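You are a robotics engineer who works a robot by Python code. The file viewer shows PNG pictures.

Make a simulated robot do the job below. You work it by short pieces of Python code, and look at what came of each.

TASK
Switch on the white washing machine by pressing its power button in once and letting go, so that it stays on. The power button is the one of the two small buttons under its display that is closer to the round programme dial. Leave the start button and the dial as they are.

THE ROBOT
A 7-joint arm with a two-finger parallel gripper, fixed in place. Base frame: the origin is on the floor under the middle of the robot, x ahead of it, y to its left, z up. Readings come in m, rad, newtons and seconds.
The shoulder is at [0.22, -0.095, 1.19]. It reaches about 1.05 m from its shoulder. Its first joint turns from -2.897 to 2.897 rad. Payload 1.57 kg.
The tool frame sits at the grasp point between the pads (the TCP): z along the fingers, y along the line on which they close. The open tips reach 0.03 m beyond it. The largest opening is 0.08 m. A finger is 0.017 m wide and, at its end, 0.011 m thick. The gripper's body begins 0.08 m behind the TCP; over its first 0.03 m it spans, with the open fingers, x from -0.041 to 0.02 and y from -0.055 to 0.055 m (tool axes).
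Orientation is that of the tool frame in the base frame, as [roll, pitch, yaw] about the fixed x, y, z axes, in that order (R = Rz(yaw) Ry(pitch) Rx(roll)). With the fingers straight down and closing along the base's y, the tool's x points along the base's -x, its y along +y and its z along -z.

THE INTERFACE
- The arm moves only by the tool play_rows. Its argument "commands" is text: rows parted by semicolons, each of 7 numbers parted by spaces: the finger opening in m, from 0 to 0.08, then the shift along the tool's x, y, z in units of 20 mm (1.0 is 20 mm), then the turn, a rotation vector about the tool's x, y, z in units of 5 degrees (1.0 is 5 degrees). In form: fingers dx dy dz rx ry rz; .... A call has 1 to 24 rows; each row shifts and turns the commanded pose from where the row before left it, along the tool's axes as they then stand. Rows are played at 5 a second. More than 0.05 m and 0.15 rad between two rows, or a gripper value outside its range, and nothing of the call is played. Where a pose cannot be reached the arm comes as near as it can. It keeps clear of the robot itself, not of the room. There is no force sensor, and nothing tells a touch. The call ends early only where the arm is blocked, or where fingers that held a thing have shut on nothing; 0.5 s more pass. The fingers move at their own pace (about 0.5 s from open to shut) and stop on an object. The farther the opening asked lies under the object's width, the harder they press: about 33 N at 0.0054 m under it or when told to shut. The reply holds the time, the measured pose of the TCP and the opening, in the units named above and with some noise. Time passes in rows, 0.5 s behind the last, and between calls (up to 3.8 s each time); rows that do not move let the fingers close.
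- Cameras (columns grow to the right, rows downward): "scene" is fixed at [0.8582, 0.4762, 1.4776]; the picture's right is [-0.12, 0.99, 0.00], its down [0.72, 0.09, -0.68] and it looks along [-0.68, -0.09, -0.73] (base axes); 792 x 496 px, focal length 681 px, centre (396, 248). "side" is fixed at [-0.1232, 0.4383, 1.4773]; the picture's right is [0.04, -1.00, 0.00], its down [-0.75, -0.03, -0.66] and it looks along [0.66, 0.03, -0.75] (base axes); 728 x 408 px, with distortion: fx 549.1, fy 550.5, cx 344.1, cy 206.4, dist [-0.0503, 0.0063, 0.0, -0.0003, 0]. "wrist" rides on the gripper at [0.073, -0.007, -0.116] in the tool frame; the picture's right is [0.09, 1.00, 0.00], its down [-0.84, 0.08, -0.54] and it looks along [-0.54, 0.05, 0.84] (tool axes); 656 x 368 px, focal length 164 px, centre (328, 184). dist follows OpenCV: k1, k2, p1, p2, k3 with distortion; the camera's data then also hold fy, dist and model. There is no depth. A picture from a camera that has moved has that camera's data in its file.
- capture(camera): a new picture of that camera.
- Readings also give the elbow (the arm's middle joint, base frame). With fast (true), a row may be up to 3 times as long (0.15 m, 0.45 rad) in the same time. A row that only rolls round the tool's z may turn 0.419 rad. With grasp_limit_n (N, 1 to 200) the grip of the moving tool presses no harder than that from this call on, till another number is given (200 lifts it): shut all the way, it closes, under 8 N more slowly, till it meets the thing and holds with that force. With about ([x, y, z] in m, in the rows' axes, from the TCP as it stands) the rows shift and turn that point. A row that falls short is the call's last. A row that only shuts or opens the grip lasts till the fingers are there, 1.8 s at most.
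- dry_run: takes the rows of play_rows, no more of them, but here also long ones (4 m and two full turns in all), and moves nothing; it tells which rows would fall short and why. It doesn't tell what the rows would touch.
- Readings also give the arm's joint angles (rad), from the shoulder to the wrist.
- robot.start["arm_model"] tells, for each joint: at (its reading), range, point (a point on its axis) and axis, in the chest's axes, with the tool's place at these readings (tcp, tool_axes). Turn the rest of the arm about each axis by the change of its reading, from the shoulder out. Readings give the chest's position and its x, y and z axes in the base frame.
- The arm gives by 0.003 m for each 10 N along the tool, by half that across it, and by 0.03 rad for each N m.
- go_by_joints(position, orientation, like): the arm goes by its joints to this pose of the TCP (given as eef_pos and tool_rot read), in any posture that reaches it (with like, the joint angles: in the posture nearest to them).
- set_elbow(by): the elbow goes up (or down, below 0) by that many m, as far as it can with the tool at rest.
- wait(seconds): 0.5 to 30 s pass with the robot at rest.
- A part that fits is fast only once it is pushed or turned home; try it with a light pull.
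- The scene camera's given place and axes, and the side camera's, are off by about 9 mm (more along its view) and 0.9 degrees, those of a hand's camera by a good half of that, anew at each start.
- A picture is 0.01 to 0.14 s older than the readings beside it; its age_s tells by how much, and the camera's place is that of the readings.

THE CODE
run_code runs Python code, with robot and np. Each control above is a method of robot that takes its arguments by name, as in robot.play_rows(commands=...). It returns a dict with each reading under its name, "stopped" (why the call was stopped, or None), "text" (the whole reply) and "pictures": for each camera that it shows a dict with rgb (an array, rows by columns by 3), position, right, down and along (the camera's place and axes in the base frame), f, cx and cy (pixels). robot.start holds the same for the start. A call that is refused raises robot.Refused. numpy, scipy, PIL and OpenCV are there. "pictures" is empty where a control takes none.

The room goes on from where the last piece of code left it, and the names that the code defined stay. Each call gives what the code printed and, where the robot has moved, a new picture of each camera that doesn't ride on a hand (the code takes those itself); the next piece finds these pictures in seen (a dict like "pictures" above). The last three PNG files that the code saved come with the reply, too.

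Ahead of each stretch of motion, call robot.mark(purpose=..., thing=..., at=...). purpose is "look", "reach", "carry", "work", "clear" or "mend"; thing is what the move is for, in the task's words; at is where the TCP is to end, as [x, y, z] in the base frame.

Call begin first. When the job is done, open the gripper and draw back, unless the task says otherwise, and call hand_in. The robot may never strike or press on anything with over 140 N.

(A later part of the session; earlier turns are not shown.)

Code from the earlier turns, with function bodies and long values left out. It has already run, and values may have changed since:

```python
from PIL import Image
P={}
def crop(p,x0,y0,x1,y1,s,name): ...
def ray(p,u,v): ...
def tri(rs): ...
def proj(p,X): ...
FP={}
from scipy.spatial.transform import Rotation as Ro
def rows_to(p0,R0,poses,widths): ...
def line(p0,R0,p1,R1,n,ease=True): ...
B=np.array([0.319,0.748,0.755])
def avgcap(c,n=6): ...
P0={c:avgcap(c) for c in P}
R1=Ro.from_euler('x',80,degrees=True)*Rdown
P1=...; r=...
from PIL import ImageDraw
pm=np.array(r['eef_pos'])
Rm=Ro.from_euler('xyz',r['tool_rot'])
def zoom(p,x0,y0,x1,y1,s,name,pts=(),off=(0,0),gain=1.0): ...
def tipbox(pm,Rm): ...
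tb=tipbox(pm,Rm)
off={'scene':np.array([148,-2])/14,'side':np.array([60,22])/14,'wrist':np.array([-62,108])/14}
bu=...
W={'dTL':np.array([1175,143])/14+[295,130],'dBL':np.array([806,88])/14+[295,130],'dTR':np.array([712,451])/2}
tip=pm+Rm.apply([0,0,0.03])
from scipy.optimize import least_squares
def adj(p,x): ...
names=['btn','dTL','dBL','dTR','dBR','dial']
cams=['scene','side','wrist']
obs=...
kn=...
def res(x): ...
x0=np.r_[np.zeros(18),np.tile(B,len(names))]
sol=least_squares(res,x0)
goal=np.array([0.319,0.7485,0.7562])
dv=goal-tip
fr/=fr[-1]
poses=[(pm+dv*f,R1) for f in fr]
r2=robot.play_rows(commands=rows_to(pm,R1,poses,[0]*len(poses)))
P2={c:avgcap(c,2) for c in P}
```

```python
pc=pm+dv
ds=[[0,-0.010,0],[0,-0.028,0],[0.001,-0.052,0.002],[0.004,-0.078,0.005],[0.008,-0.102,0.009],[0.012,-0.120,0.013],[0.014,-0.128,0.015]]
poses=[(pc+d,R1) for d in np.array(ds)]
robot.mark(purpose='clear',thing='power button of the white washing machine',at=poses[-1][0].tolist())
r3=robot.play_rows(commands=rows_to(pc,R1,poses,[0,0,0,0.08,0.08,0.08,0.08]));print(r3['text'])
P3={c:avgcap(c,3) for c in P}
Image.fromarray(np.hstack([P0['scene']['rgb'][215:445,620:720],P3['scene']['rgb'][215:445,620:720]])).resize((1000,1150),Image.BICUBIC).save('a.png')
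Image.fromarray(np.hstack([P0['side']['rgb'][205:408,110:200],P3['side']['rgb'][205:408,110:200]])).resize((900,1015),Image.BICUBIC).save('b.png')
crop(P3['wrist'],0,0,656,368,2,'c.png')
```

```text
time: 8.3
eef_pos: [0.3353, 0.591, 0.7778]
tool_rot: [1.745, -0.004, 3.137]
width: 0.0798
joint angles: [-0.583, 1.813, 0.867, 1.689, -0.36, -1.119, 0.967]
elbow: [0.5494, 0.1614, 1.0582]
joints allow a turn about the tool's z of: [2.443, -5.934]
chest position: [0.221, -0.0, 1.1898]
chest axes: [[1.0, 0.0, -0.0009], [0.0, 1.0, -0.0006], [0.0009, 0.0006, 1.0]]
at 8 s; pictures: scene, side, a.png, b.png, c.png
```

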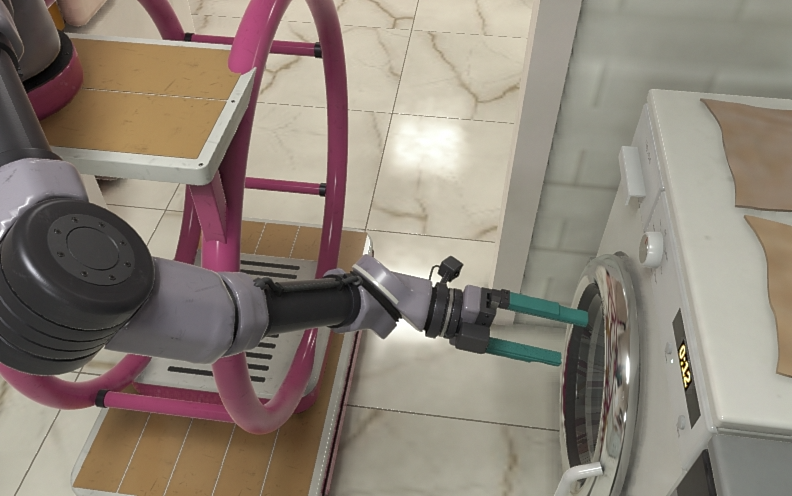

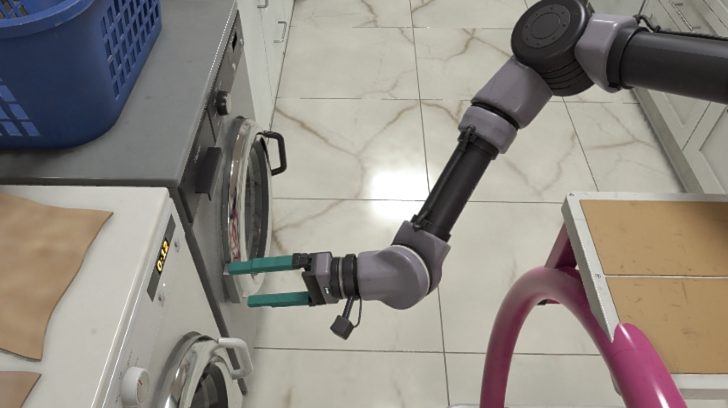

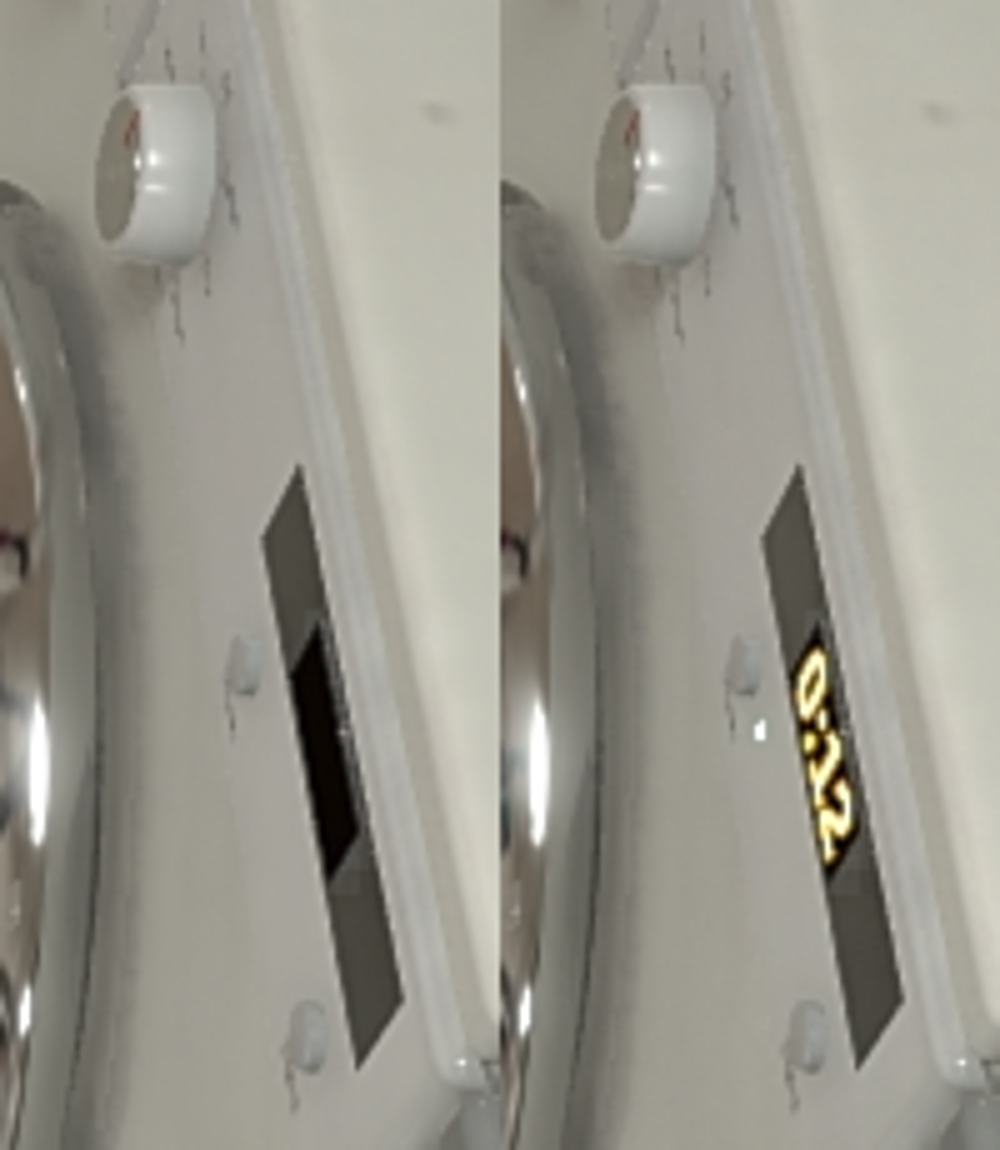

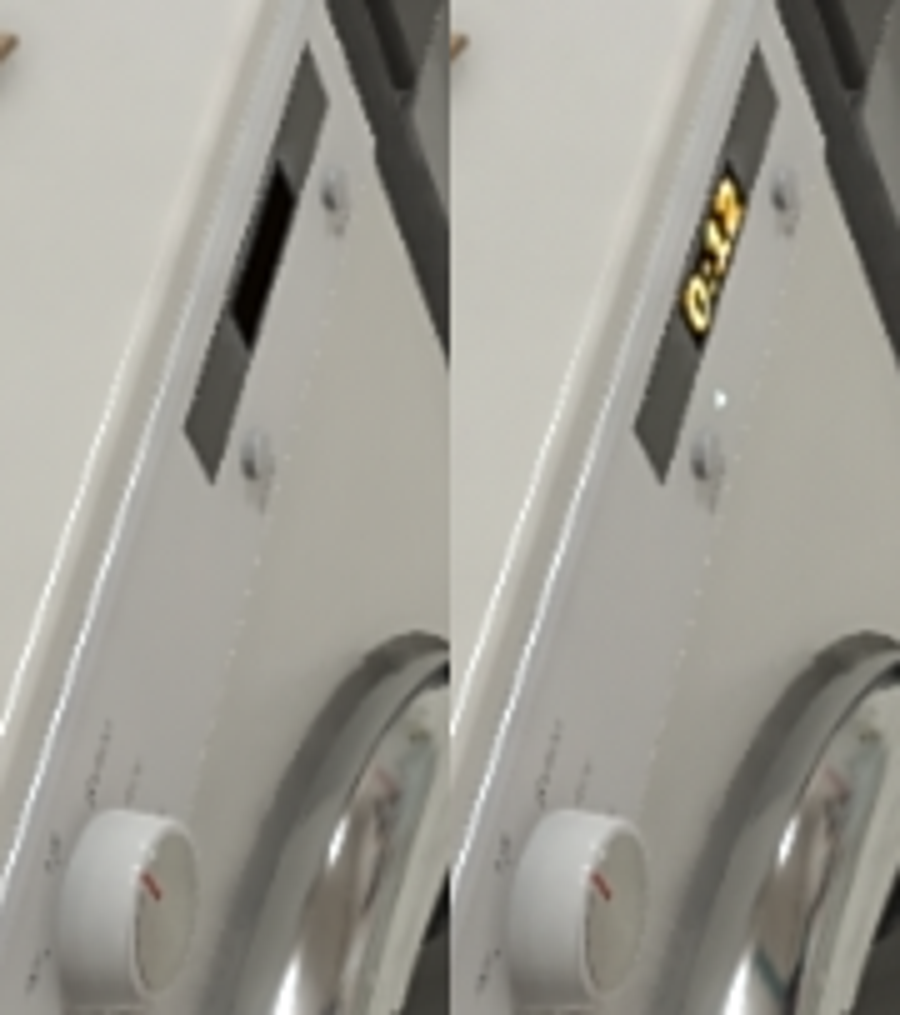

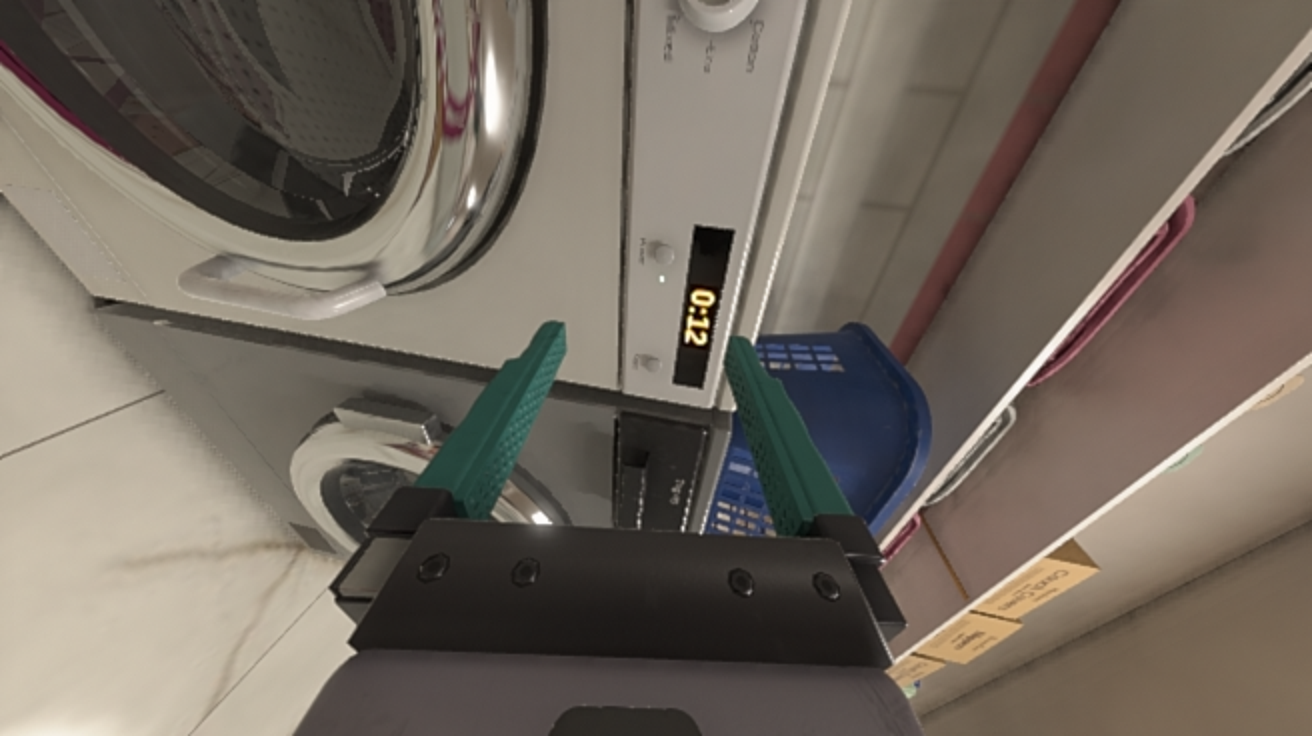

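Request:
hand_in()

```text
Handed in.
```

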